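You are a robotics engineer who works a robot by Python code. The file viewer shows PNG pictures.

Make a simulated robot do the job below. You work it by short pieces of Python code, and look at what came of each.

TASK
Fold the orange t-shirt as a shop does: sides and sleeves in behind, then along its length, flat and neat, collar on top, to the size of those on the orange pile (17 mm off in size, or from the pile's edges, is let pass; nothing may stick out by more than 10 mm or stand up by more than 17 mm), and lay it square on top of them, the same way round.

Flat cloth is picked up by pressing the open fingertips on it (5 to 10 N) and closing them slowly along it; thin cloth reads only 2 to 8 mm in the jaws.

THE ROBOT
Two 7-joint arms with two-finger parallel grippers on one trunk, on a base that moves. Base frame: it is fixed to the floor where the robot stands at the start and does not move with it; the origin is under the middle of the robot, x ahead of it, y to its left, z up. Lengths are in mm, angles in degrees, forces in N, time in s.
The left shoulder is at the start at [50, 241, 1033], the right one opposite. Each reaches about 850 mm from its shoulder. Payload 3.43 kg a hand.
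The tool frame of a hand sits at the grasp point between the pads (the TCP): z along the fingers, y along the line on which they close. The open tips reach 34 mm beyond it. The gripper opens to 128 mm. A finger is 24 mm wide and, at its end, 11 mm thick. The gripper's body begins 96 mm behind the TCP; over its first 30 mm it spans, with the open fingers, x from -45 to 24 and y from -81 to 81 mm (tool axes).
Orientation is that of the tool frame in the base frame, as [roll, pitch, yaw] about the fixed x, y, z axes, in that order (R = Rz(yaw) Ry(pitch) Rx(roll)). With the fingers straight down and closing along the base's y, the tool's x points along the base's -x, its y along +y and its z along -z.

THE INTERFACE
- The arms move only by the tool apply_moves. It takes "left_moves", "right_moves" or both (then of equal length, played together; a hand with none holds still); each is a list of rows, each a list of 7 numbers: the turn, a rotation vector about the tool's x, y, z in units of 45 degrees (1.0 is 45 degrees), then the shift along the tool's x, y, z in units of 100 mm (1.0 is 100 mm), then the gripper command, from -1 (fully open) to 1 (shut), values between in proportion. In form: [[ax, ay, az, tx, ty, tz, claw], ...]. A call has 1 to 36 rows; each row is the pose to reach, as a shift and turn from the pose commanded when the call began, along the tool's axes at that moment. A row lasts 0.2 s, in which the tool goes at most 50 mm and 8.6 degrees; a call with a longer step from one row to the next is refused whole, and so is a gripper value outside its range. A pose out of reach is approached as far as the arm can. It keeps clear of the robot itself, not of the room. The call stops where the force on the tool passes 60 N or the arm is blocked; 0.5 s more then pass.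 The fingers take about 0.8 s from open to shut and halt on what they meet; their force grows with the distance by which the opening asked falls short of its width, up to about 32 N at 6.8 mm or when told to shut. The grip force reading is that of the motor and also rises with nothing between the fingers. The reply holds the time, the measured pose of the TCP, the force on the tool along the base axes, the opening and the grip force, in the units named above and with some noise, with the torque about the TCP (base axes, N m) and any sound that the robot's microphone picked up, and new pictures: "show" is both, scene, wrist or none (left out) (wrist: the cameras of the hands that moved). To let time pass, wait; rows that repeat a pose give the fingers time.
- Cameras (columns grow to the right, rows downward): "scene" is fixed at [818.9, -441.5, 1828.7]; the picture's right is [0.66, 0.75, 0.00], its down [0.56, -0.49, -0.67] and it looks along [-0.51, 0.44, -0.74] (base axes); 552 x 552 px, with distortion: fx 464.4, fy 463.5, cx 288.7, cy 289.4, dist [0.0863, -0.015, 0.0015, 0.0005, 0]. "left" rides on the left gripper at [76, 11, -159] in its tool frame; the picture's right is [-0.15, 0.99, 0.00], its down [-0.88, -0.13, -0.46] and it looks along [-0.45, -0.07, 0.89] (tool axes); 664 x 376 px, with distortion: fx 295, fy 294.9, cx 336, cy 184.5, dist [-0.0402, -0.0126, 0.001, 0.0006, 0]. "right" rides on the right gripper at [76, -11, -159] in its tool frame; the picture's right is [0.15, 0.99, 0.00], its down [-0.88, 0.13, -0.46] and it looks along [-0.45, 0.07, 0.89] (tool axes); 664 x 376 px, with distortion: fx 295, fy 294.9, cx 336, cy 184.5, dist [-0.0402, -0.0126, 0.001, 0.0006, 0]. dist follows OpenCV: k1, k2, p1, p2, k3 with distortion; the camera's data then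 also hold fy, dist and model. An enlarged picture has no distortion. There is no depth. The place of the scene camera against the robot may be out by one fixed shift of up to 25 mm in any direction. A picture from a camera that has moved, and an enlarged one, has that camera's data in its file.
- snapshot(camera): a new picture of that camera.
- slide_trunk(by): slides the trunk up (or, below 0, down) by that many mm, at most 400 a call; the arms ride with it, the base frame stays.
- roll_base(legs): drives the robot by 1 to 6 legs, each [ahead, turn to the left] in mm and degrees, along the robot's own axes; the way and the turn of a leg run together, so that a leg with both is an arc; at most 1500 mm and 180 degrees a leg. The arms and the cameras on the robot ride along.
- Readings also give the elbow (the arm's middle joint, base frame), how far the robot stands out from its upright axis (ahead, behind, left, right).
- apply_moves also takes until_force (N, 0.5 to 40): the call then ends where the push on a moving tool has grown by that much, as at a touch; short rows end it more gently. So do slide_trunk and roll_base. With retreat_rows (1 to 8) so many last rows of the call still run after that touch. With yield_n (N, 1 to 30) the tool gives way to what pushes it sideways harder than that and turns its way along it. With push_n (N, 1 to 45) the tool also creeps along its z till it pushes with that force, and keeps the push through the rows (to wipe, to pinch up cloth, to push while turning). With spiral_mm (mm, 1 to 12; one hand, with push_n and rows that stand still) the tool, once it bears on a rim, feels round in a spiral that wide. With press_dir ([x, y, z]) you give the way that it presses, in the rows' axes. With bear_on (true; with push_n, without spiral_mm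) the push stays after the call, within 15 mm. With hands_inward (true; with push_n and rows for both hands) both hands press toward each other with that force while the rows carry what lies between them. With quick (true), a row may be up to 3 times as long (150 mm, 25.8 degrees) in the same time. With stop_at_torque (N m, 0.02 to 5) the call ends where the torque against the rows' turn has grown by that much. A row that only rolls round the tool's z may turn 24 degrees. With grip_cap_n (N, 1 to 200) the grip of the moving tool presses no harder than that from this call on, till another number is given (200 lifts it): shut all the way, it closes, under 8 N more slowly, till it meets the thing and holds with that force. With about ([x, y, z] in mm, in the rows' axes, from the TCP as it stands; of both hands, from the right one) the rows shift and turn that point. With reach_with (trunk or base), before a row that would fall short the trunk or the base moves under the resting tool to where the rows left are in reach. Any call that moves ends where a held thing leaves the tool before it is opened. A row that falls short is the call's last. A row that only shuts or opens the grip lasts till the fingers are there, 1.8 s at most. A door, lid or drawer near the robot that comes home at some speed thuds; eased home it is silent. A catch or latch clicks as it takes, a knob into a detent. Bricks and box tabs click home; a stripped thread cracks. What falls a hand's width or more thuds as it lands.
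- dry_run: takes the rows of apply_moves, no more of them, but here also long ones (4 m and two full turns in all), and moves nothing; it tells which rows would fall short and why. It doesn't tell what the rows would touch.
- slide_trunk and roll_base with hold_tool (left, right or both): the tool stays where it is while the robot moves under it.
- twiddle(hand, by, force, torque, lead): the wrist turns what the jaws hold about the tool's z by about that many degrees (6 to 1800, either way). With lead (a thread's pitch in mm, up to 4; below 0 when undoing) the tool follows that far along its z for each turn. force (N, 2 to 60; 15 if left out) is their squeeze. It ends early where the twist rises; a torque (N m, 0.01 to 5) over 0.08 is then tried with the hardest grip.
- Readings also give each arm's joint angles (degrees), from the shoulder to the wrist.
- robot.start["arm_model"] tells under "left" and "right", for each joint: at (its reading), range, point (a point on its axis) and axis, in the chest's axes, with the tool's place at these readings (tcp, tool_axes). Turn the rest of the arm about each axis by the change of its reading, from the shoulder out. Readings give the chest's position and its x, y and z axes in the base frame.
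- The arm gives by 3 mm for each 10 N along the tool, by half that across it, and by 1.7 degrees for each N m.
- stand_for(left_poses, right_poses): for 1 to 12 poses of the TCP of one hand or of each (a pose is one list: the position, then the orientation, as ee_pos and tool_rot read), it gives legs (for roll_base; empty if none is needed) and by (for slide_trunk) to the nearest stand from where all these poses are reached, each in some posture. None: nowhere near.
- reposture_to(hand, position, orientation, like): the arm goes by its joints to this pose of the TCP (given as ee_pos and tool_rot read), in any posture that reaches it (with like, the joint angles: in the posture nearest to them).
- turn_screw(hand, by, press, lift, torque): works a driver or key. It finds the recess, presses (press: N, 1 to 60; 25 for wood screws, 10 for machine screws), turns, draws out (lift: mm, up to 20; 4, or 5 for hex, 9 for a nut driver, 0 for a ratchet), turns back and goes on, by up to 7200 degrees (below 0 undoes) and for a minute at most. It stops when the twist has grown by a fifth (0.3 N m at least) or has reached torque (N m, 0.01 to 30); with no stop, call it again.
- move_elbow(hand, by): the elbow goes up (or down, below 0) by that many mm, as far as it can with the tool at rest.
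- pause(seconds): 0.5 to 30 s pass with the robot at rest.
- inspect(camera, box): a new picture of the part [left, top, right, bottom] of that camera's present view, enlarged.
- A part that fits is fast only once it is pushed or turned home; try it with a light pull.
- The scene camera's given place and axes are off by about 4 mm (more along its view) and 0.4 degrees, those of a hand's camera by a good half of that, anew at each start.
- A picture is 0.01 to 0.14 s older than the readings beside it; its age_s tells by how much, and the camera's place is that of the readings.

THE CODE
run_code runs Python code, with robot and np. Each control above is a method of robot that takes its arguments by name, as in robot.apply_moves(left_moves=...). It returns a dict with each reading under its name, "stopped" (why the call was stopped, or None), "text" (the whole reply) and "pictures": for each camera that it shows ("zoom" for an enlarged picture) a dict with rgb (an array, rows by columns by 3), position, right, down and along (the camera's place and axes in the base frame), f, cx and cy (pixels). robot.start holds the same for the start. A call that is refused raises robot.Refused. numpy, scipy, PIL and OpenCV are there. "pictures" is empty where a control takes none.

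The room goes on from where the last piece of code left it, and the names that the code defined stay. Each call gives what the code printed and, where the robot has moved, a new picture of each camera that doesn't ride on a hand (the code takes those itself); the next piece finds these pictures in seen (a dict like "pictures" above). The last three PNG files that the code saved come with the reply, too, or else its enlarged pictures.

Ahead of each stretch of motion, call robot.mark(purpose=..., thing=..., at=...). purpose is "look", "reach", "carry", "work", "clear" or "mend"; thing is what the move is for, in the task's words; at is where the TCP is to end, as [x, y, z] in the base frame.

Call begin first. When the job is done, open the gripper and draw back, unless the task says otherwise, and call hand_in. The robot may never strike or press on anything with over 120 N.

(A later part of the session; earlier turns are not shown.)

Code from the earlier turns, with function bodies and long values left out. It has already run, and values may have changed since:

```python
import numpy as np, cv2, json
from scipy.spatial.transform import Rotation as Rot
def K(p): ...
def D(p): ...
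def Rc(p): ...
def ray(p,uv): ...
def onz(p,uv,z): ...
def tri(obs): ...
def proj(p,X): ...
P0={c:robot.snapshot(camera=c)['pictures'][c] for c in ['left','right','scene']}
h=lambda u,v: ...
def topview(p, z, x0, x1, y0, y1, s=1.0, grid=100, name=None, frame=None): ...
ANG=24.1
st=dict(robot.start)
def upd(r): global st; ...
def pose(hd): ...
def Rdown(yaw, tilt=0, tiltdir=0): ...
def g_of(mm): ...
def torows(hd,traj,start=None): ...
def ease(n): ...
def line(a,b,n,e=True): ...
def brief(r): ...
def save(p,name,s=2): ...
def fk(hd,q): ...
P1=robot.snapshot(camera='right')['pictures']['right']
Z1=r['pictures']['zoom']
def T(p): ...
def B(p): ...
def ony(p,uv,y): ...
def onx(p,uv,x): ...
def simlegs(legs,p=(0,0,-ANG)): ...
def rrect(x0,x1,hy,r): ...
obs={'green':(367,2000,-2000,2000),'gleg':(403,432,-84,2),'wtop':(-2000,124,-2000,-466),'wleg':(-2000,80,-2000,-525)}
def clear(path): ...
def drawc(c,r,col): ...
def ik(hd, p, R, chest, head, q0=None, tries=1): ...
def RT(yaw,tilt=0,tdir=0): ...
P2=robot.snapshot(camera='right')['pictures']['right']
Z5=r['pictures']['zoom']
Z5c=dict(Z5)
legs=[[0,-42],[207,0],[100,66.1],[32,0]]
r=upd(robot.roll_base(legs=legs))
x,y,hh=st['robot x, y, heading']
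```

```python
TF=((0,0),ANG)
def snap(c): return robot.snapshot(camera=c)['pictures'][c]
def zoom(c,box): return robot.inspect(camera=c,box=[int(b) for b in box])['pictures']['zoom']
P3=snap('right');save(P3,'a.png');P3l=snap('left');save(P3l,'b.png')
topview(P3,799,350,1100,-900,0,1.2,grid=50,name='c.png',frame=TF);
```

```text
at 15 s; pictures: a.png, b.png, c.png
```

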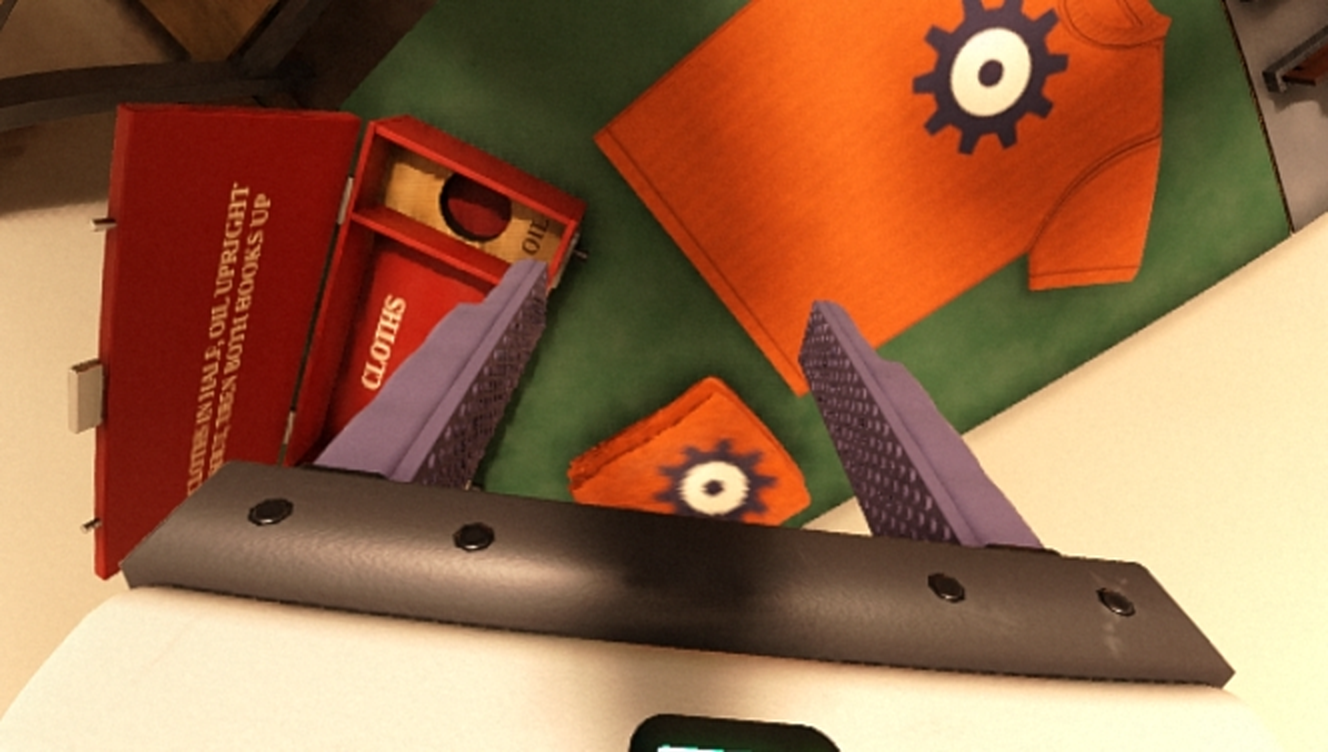

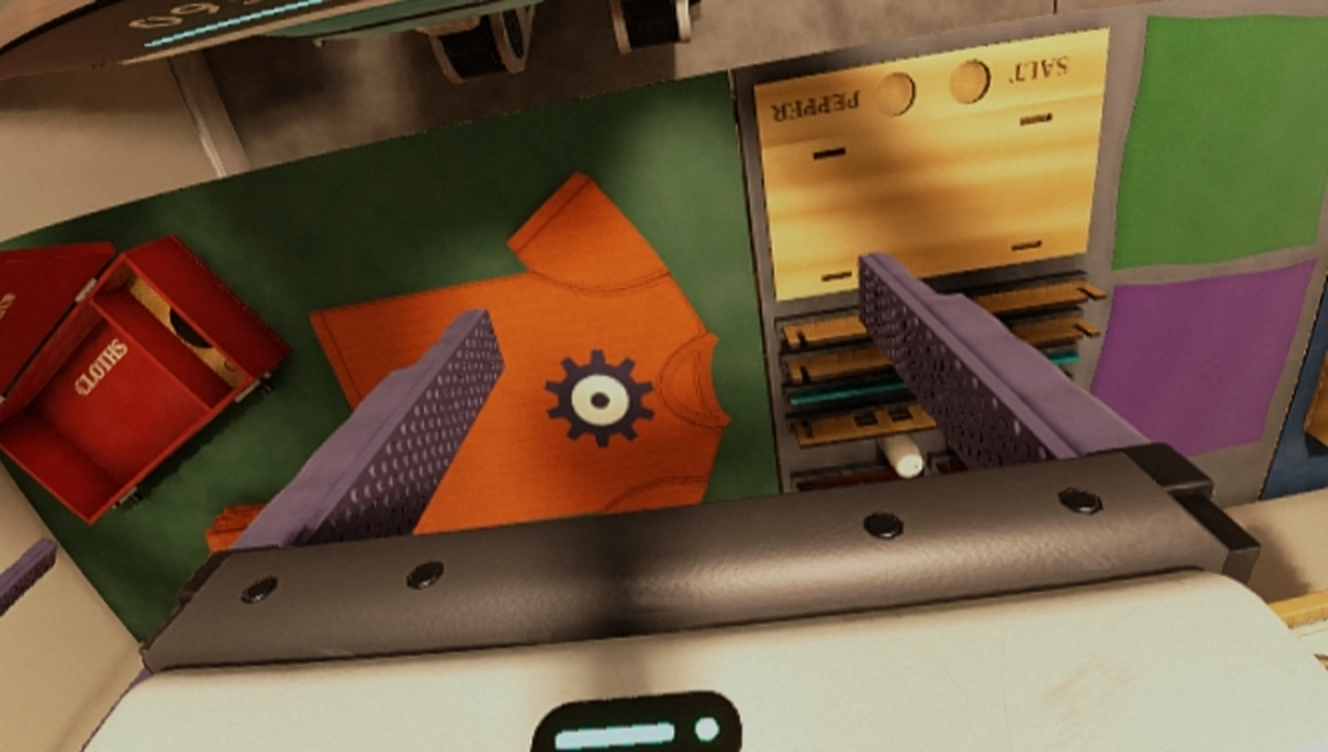

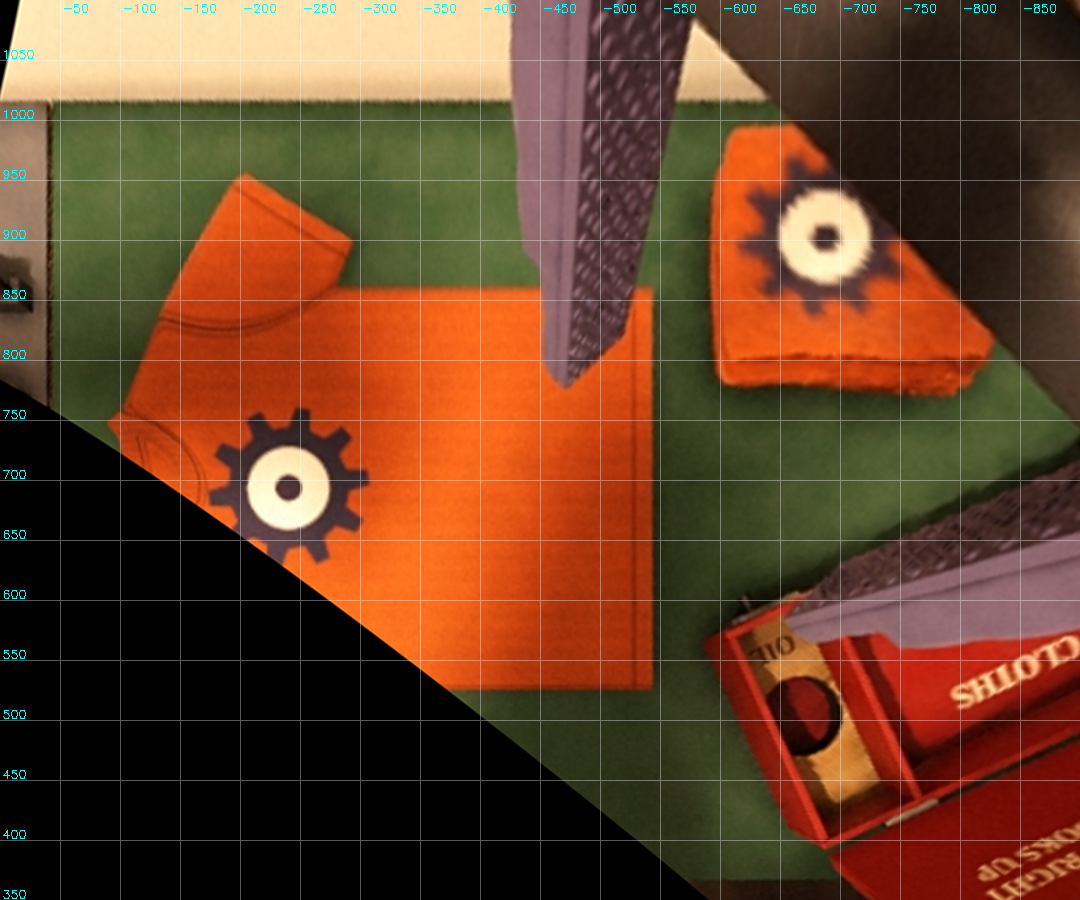

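```python
from scipy.interpolate import PchipInterpolator,CubicSpline
from scipy.spatial.transform import Slerp
def cur(hd):
    p,R=pose(hd); return (p,R,G[hd])
G={'left':-1.,'right':g_of(90)}
def W(p,R,mm): return (B(p),R,g_of(mm))
def path(wps,n,e=True,knots=None):
    # smooth path through waypoints (first = start), n rows
    P=np.array([w[0] for w in wps])
    if knots is None:
        d=[np.linalg.norm(P[i+1]-P[i])+4*np.degrees((wps[i][1].inv()*wps[i+1][1]).magnitude())+1e-3 for i in range(len(wps)-1)]
        knots=np.r_[0,np.cumsum(d)]
    k=np.array(knots,float)/knots[-1]
    ts=np.clip(ease(n) if e else np.arange(1,n+1)/n,0,1)
    f=PchipInterpolator(k,P);sl=Slerp(k,Rot.concatenate([w[1] for w in wps]));g=np.interp(ts,k,[w[2] for w in wps])
    return [(f(t),sl(t),gg) for t,gg in zip(ts,g)]
def go(left=None,right=None,dry=False,starts={},**kw):
    a={}
    if left is not None:a['left_moves']=torows('left',left,starts.get('left'))
    if right is not None:a['right_moves']=torows('right',right,starts.get('right'))
    if dry: t=robot.dry_run(**a)['text'];print(t);return t
    r=upd(robot.apply_moves(**a,**kw))
    if left is not None:G['left']=left[-1][2]
    if right is not None:G['right']=right[-1][2]
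    rep(r);return r
def rep(r):
    print('stopped',r['stopped'],'t',r['clock'],'chest z',r['chest position'][2])
    for hd in('left','right'):
        print(hd,T(r[hd+'_ee_pos']),r[hd+'_tool_rot'],'F',T(r[hd+'_contact_force']),'open',r[hd+'_opening'],r[hd+'_grasp_force'],'elb',T(r[hd+'_elbow']).round(),np.round(r[hd+'_joint angles']))
    if r['stopped']: print(r['text'].split('chest axes')[-1])
L=path([cur('left'),W((700,-130,1110),RT(80),60),W((792,-130,870),RT(90),44)],20)
Rr=path([cur('right'),W((720,-540,1140),RT(-85),80),W((792,-528,870),RT(-90),44)],20)
go(L,Rr,dry=True);
```

```text
every row is in reach
at 15 s; pictures: scene
```

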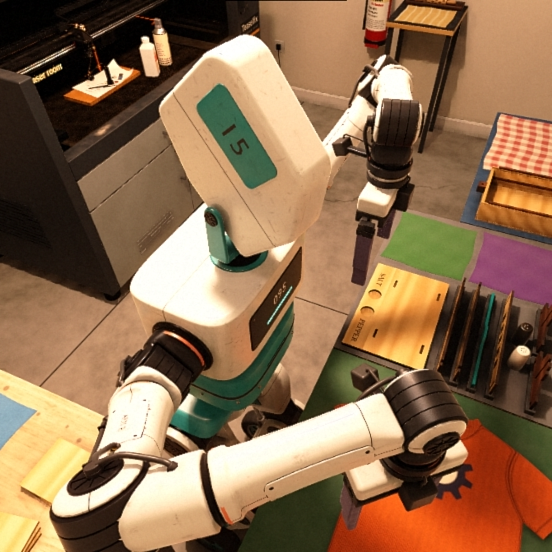

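```python
robot.mark(purpose='reach',thing='orange t-shirt',at=B([792,-528,833]).round().tolist())
L=path([cur('left'),W((700,-135,1110),RT(80),70)],13)
Rr=path([cur('right'),W((760,-555,1120),RT(-88),110)],13)
r=go(L,Rr)
P4=snap('right');save(P4,'a.png')
u,v=proj(P4,np.array([B([a,b,c]) for a in(760,980) for b in(-570,-825) for c in(797,860)]))
Z6=zoom('right',[u.min(),v.min(),u.max(),v.max()]);save(Z6,'b.png')
topview(Z6,852,730,1020,-850,-550,3.5,grid=50,name='c.png',frame=TF);
```

```text
stopped None t 18.0 chest z 1183.4
left [ 700.1 -134.9 1109.9] [179.8, 0.2, -75.8] F [0.  0.5 0.2] open 70.0 0.0 elb [ 467.   52. 1364.] [ 129.   15. -127.   70.  -46.   84.  -58.]
right [ 759.9 -554.4 1119.5] [179.9, 0.1, 116.2] F [-1.4  2.7 -1. ] open 111.0 0.1 elb [ 464. -598. 1316.] [ 119.   23. -126.   43.  -56.   95.  -81.]
at 18 s; pictures: scene, a.png, b.png, c.png
```

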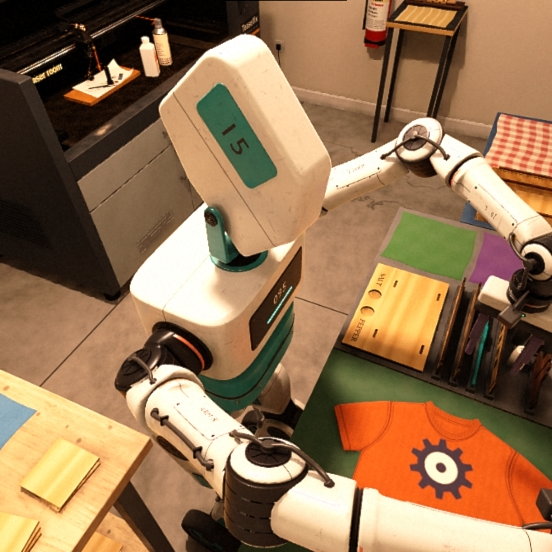

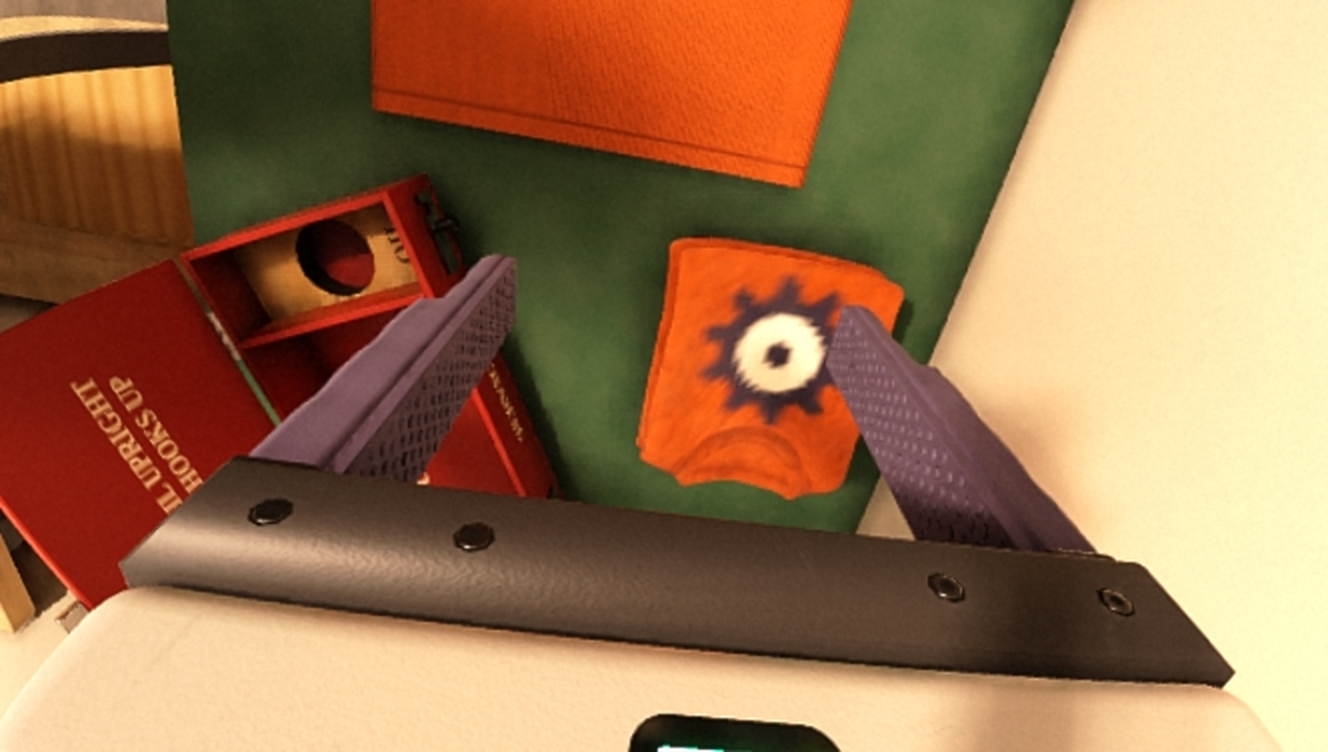

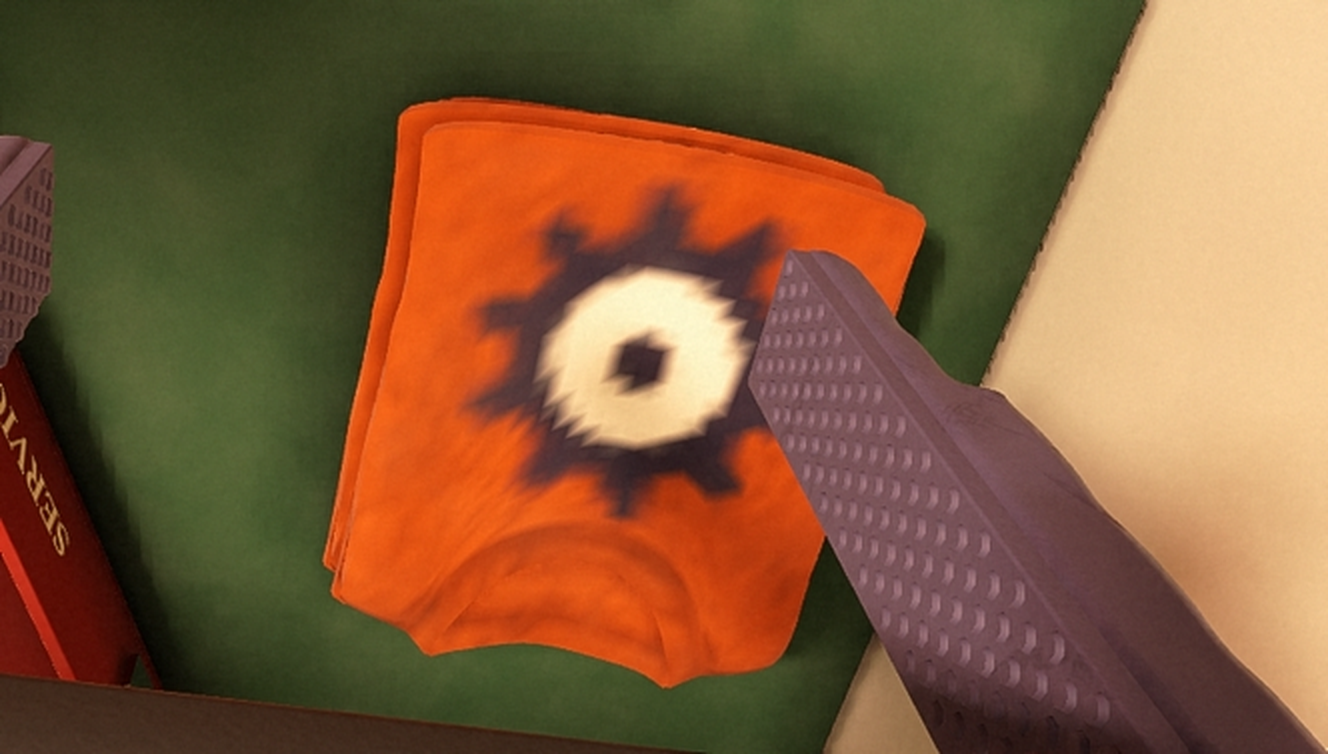

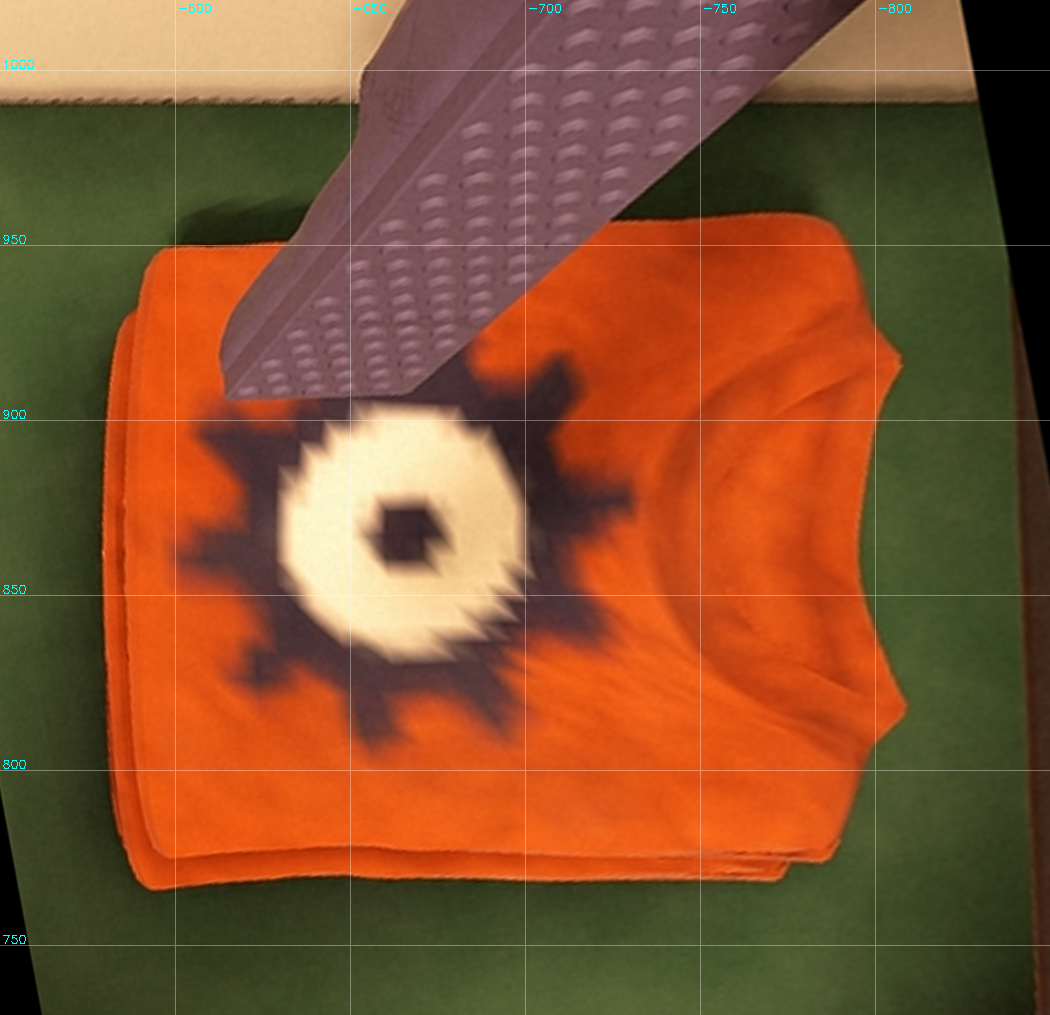

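```python
for n,a,b in[('gear',(745,457),(642,363)),('tipnear',(236,410),(430,655)),('tipfar',(368,592),(667,687)),('shoulder near',(250,330),(345,603)),('fold near',(893,226),(430,130)),('fold far',(1030,580),(922,218)),('shoulder far',(470,657),(775,662)),('bottom hem',(253,180),(327,566))]:
    X,e=tri([(Z1,h(*a)),(Z6,h(*b))]);print(n,T(X),np.round(e,1))
print('hem',[T(onz(P4,h(*x),799)) for x in[(373,108),(802,186)]])
```

```text
gear [ 867.6 -664.6  853.6] [0.4 0.4]
tipnear [ 818.8 -810.1  849.4] [0.5 0.5]
tipfar [ 917.7 -807.8  851. ] [0.1 0.1]
shoulder near [ 780.2 -787.5  853.1] [1. 1.]
fold near [ 776.8 -596.2  852. ] [0.4 0.4]
fold far [ 945.2 -593.8  856.4] [0.1 0.1]
shoulder far [ 955.7 -785.3  854.8] [0.7 0.7]
bottom hem [ 773.  -798.9  803.6] [6.6 6.6]
hem [array([ 526.3, -542.2,  799. ]), array([ 861.8, -540.7,  799. ])]
at 18 s; pictures: none, as the robot has not moved
```

```python
L=path([cur('left'),W((780,-131,930),RT(89),48),W((790,-131,848),RT(90),46)],11)
Rr=path([cur('right'),W((786,-530,930),RT(-90),50),W((790,-527,848),RT(-90),46)],11)
r=go(L,Rr)
Pl,Pr=snap('left'),snap('right');save(Pl,'a.png');save(Pr,'b.png')
save(zoom('right',[230,40,450,260]),'c.png',2)
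```

```text
stopped None t 20.8 chest z 1182.9
left [ 790.6 -132.3  848.6] [-179.8, 0.0, -66.0] F [1.5 0.5 1.7] open 46.9 0.0 elb [ 531.   -8. 1173.] [  90.    4. -124.   36.  -62.   71.  -61.]
right [ 789.4 -527.6  848.6] [179.9, -0.1, 114.2] F [-0.4  2.   0.5] open 46.3 0.1 elb [ 505. -573. 1173.] [  90.   18. -123.   37.  -62.   71.  -78.]
at 21 s; pictures: scene, a.png, b.png, c.png
```

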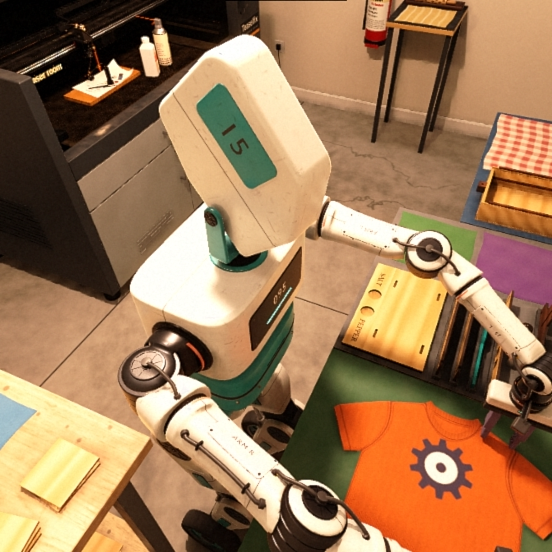

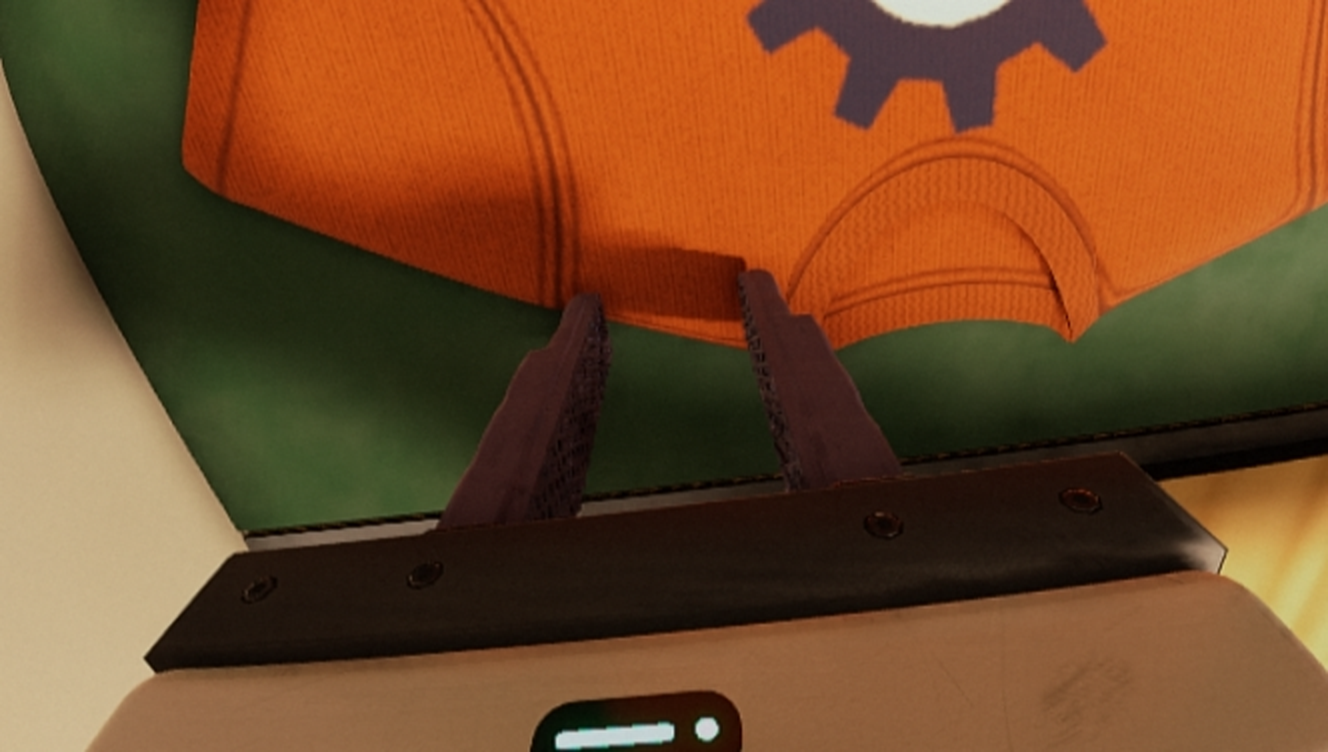

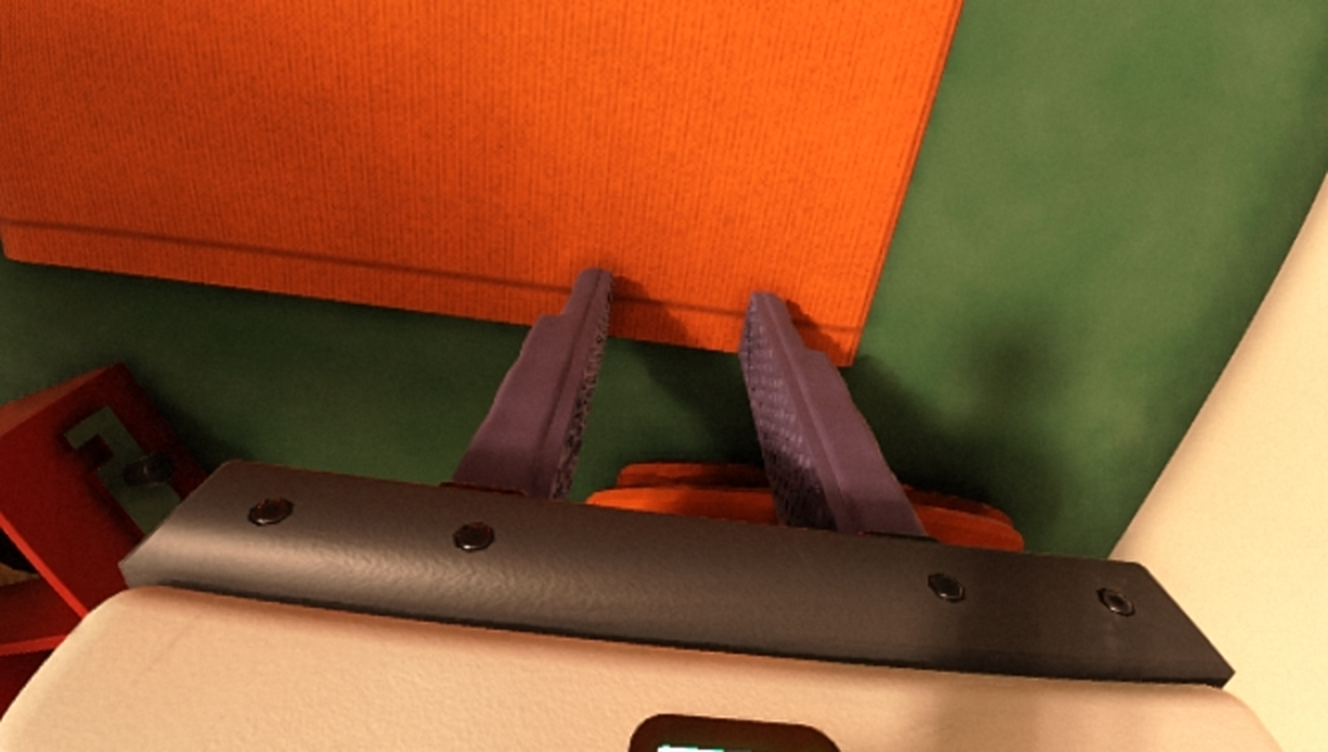

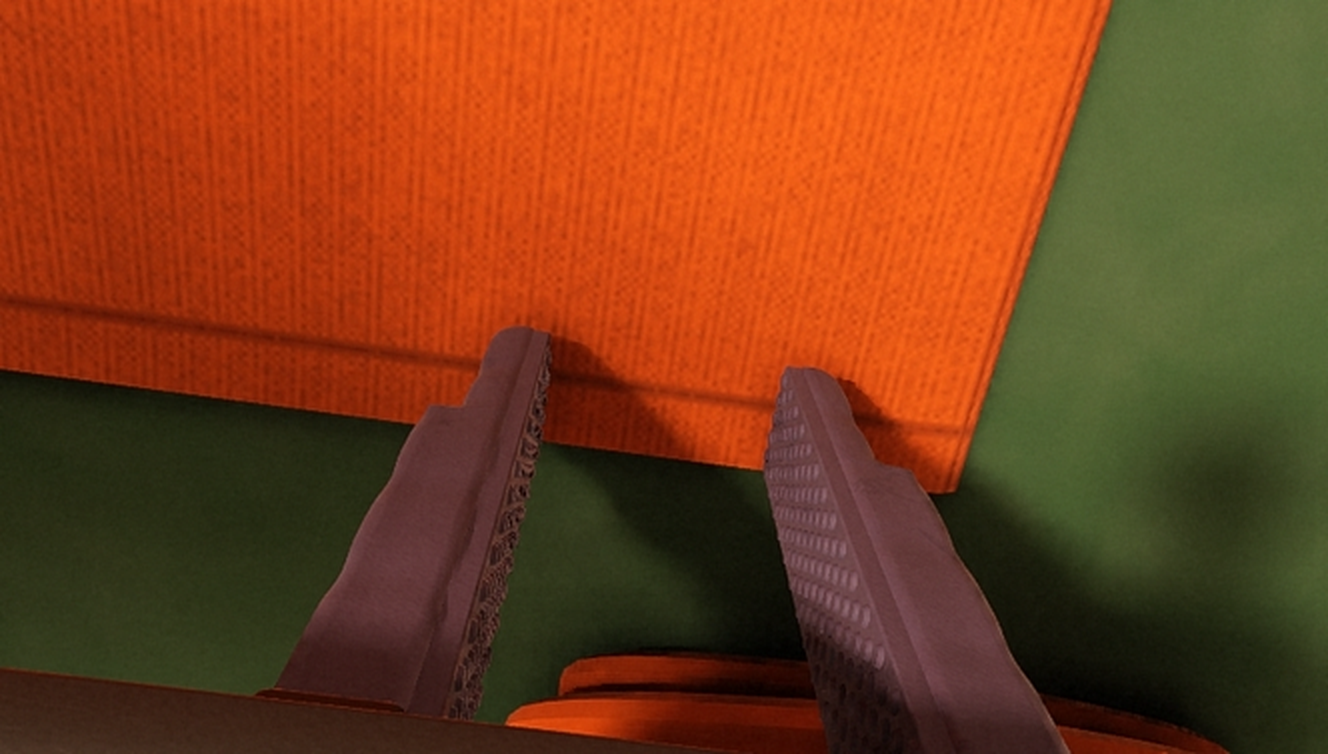

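```python
print('R',[T(onz(Pr,h(*x),800)) for x in[(853,365),(6,259),(962,2)]])
print('L',[T(onz(Pl,h(*x),800)) for x in[(1072,343),(185,168),(650,330)]])
def hold(hd,n,mm=None,frm=None):
    p,R,g=cur(hd); g1=g if mm is None else g_of(mm)
    return [(p,R,g+(g1-g)*(i+1)/n) for i in range(n)]
L=line(cur('left'),W((790,-132,837),RT(90),46),2,e=False)
Rr=line(cur('right'),W((789.5,-527,837),RT(-90),46),2,e=False)
L+=[L[-1]]*5;Rr+=[Rr[-1]]*5
r=go(L,Rr,push_n=7);print(r['text'].split('chest axes')[-1])
```

```text
R [array([ 864.3, -543.3,  800. ]), array([ 524.5, -545.6,  800. ]), array([ 863.4, -416.7,  800. ])]
L [array([637.1, -92.2, 800. ]), array([ 952.7, -207.7,  800. ]), array([ 800.8, -121.6,  800. ])]
stopped None t 22.5 chest z 1182.9
left [ 789.9 -131.8  836. ] [179.9, -0.2, -66.0] F [ 3.4 -0.5  5. ] open 45.8 0.1 elb [ 530.  -12. 1163.] [  88.    3. -124.   34.  -62.   71.  -62.]
right [ 790.2 -526.5  836.6] [179.9, 0.0, 114.1] F [-1.1 -0.5  7.6] open 46.3 0.1 elb [ 507. -566. 1162.] [  88.   17. -123.   34.  -62.   71.  -78.]
: [[0.9236, 0.3833, 0.0011], [-0.3833, 0.9236, -0.0002], [-0.0011, -0.0002, 1.0]]
stops so far: 1
at 23 s; pictures: scene
```

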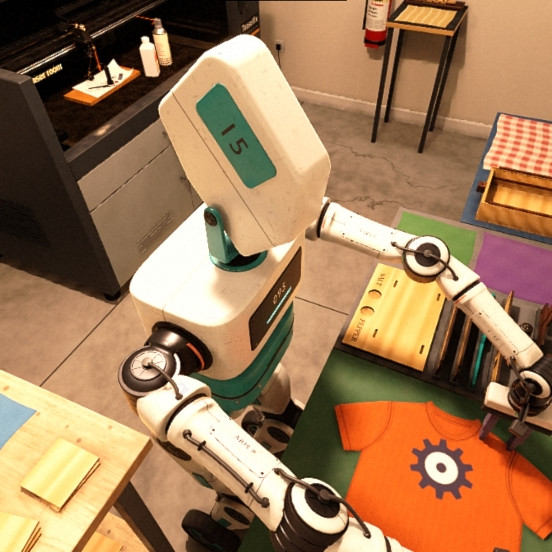

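```python
robot.mark(purpose='work',thing='orange t-shirt',at=B([790,-527,836]).round().tolist())
def pinchrows(hd,n=9,extra=3):
    g=G[hd]; return [[0,0,0,0,0,0,float(min(1,g+(1-g)*(i+1)/n))] for i in range(n+extra)]
r=upd(robot.apply_moves(left_moves=pinchrows('left'),right_moves=pinchrows('right'),push_n=7));G['left']=G['right']=1.;rep(r)
save(zoom('left',[200,40,480,240]),'a.png',2);save(zoom('right',[200,40,480,240]),'b.png',2)
```

```text
stopped None t 27.4 chest z 1182.8
left [ 789.7 -132.1  836. ] [-179.8, -0.3, -65.9] F [ 2.1 -0.2  6.8] open 3.7 32.1 elb [ 530.  -10. 1164.] [  89.    3. -124.   35.  -62.   70.  -62.]
right [ 790.4 -526.5  836.6] [179.8, -0.3, 113.6] F [-0.6  1.   8.3] open 4.0 31.8 elb [ 507. -566. 1162.] [  88.   17. -122.   34.  -62.   71.  -78.]
at 27 s; pictures: scene, a.png, b.png
```

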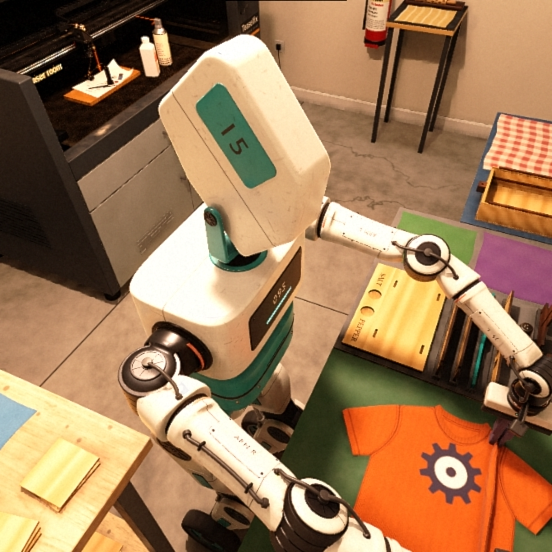

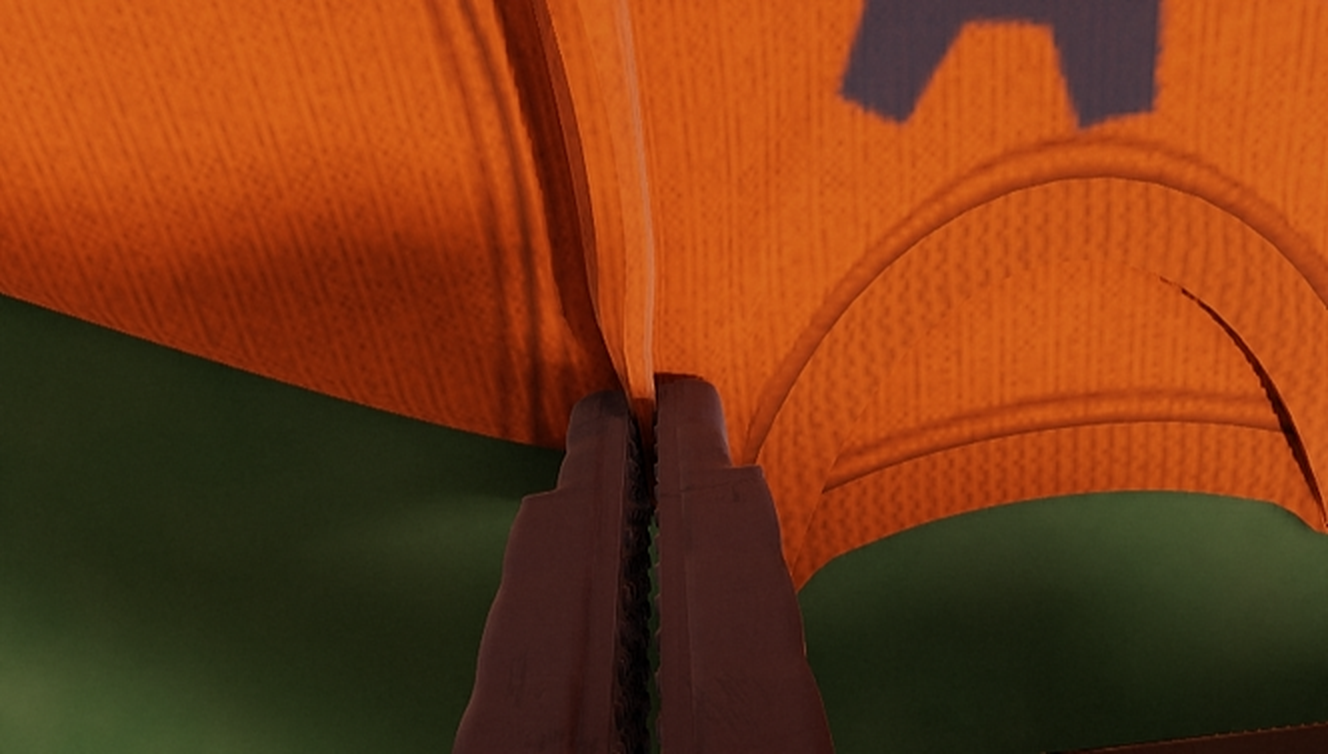

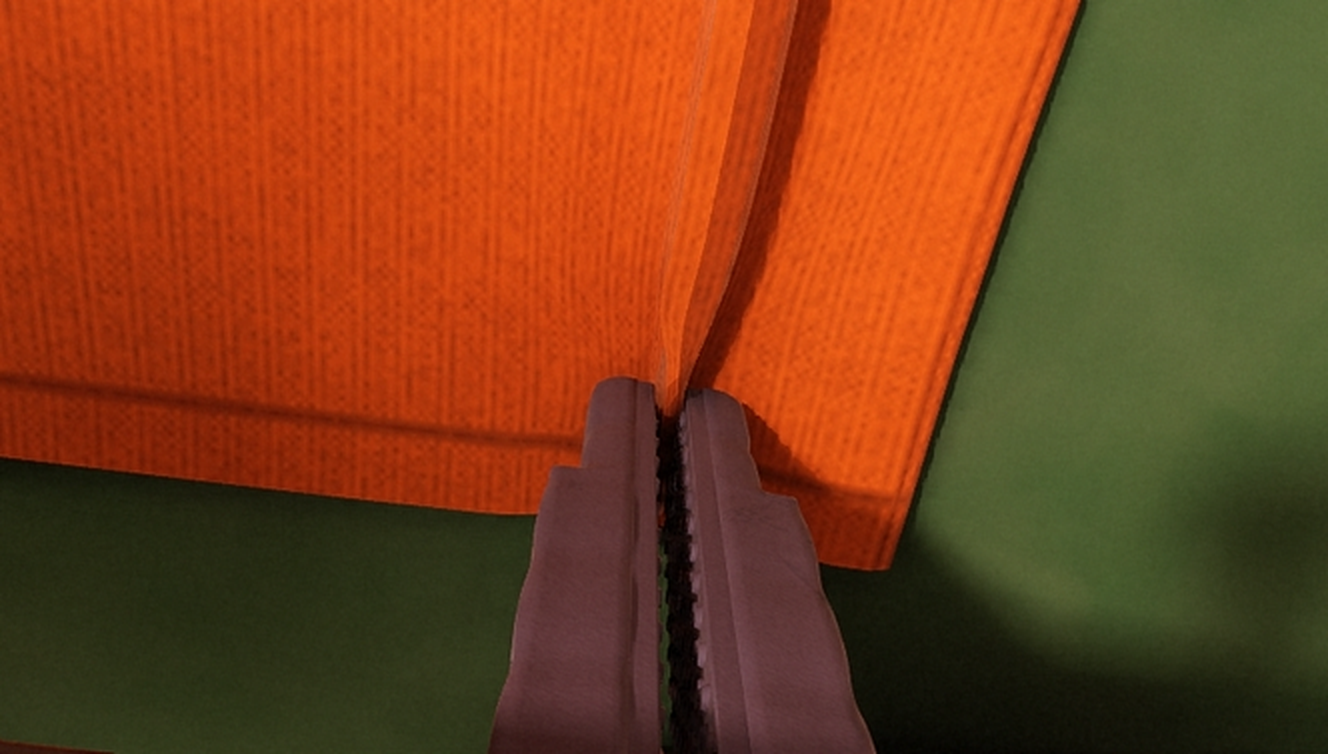

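```python
robot.mark(purpose='work',thing='orange t-shirt',at=B([810,-521,1020]).round().tolist())
L=path([cur('left'),W((792,-129,890),RT(90,3),0),W((810,-121,1020),RT(90,16),0)],10)
Rr=path([cur('right'),W((792,-526,890),RT(-90,3),0),W((810,-519,1020),RT(-90,16),0)],10)
r=go(L,Rr)
save(snap('left'),'a.png');save(snap('right'),'b.png');save(zoom('scene',[340,340,552,552]),'c.png',2)
```

```text
stopped None t 29.9 chest z 1183.2
left [ 810.8 -121.5 1016.8] [-164.3, 0.1, -65.7] F [1.4 0.5 2.3] open 3.6 32.2 elb [ 506.   50. 1294.] [ 114.   14. -124.   62.  -67.   66.  -48.]
right [ 810.4 -517.6 1014.5] [164.4, 0.4, 114.2] F [-1.9  2.2 -2.9] open 3.8 32.8 elb [ 468. -624. 1280.] [ 112.   28. -123.   62.  -69.   67.  -64.]
at 30 s; pictures: scene, a.png, b.png, c.png
```

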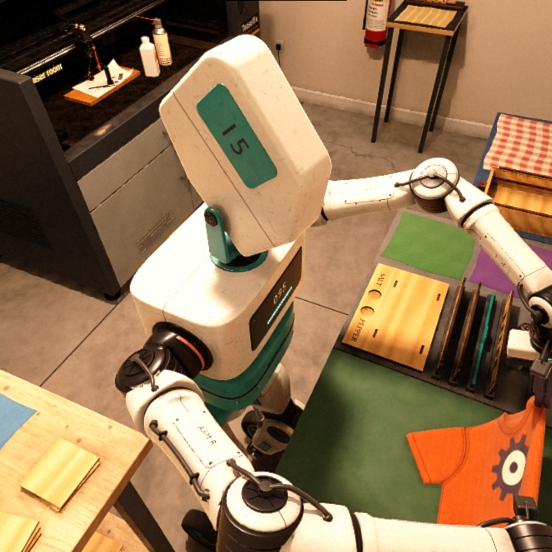

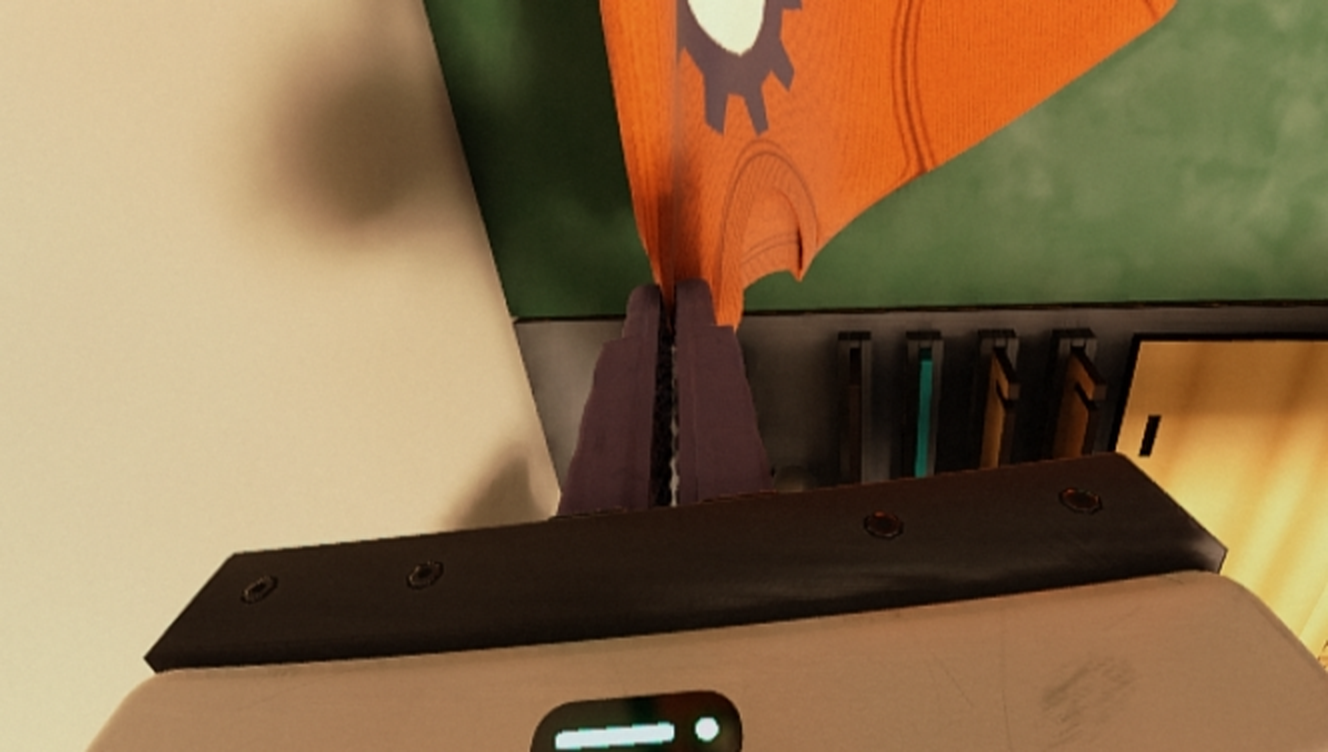

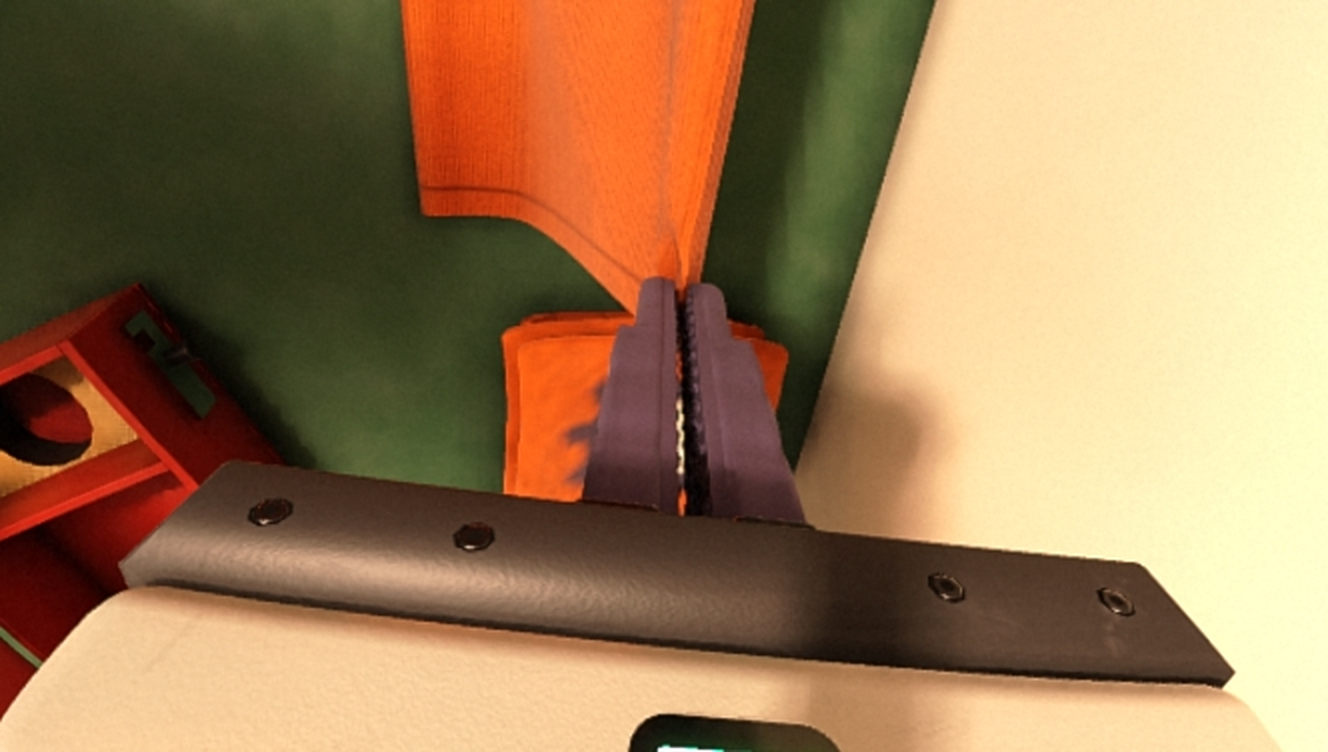

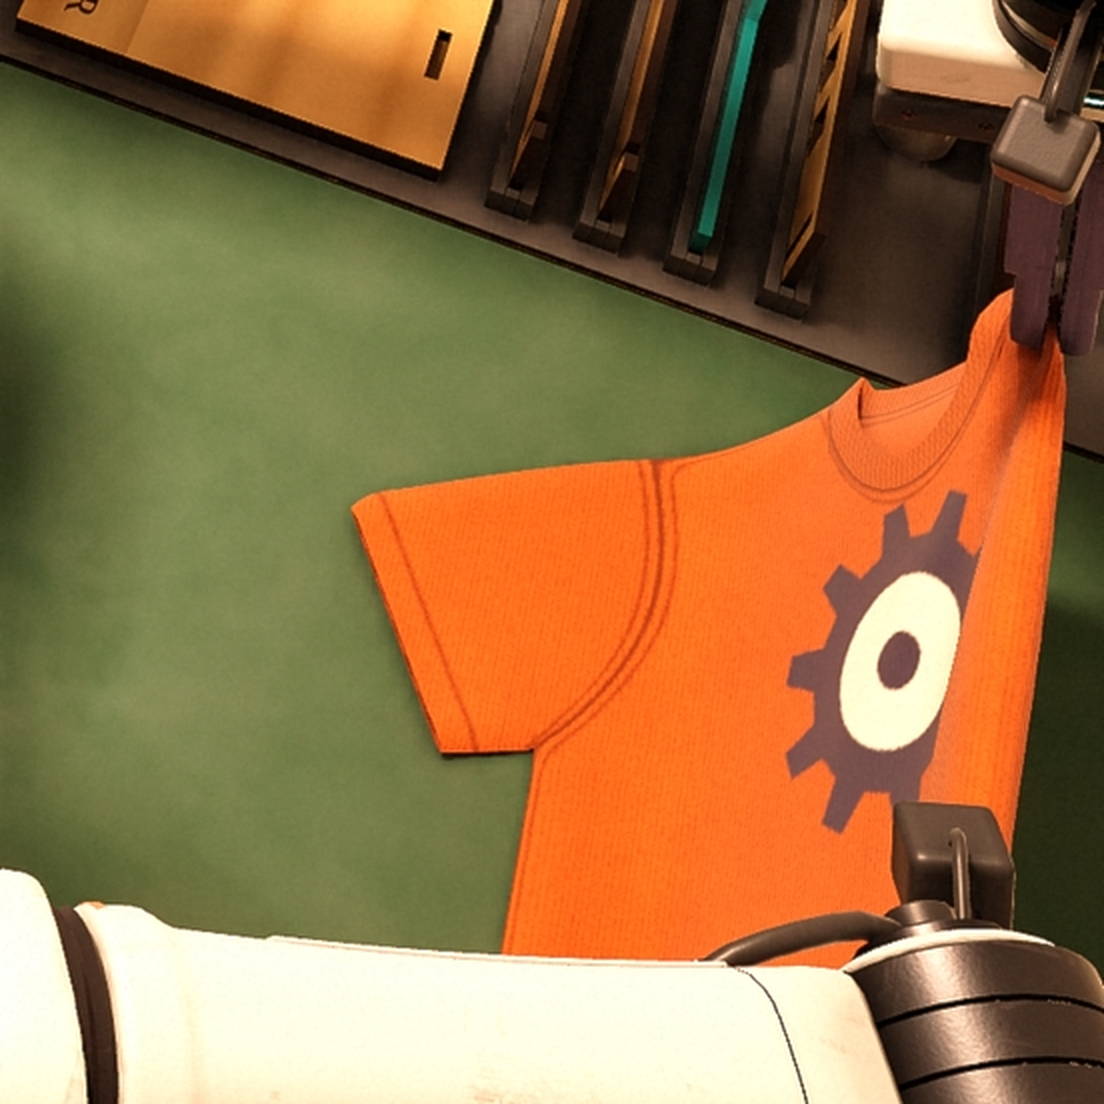

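```python
robot.mark(purpose='work',thing='orange t-shirt',at=B([862,-513,1192]).round().tolist())
L=path([cur('left'),W((862,-115,1192),RT(90,33),0)],10)
Rr=path([cur('right'),W((862,-513,1192),RT(-90,33),0)],10)
t=go(L,Rr,dry=True)
if 'every row' in t:
    r=go(L,Rr)
    save(snap('left'),'a.png');save(snap('right'),'b.png');save(zoom('scene',[340,340,552,552]),'c.png',2)
```

```text
every row is in reach
stopped None t 32.9 chest z 1182.4
left [ 861.5 -115.3 1191.5] [-146.8, 0.1, -66.2] F [-1.6  0.6  0.1] open 3.6 31.7 elb [ 479.   43. 1347.] [ 124.   13. -119.   53.  -72.   69.  -52.]
right [ 862.4 -512.5 1192.3] [146.9, -0.2, 114.3] F [-0.7  0.3 -3.3] open 3.8 32.0 elb [ 452. -603. 1334.] [ 123.   24. -118.   52.  -70.   68.  -68.]
at 34 s; pictures: scene, a.png, b.png, c.png
```

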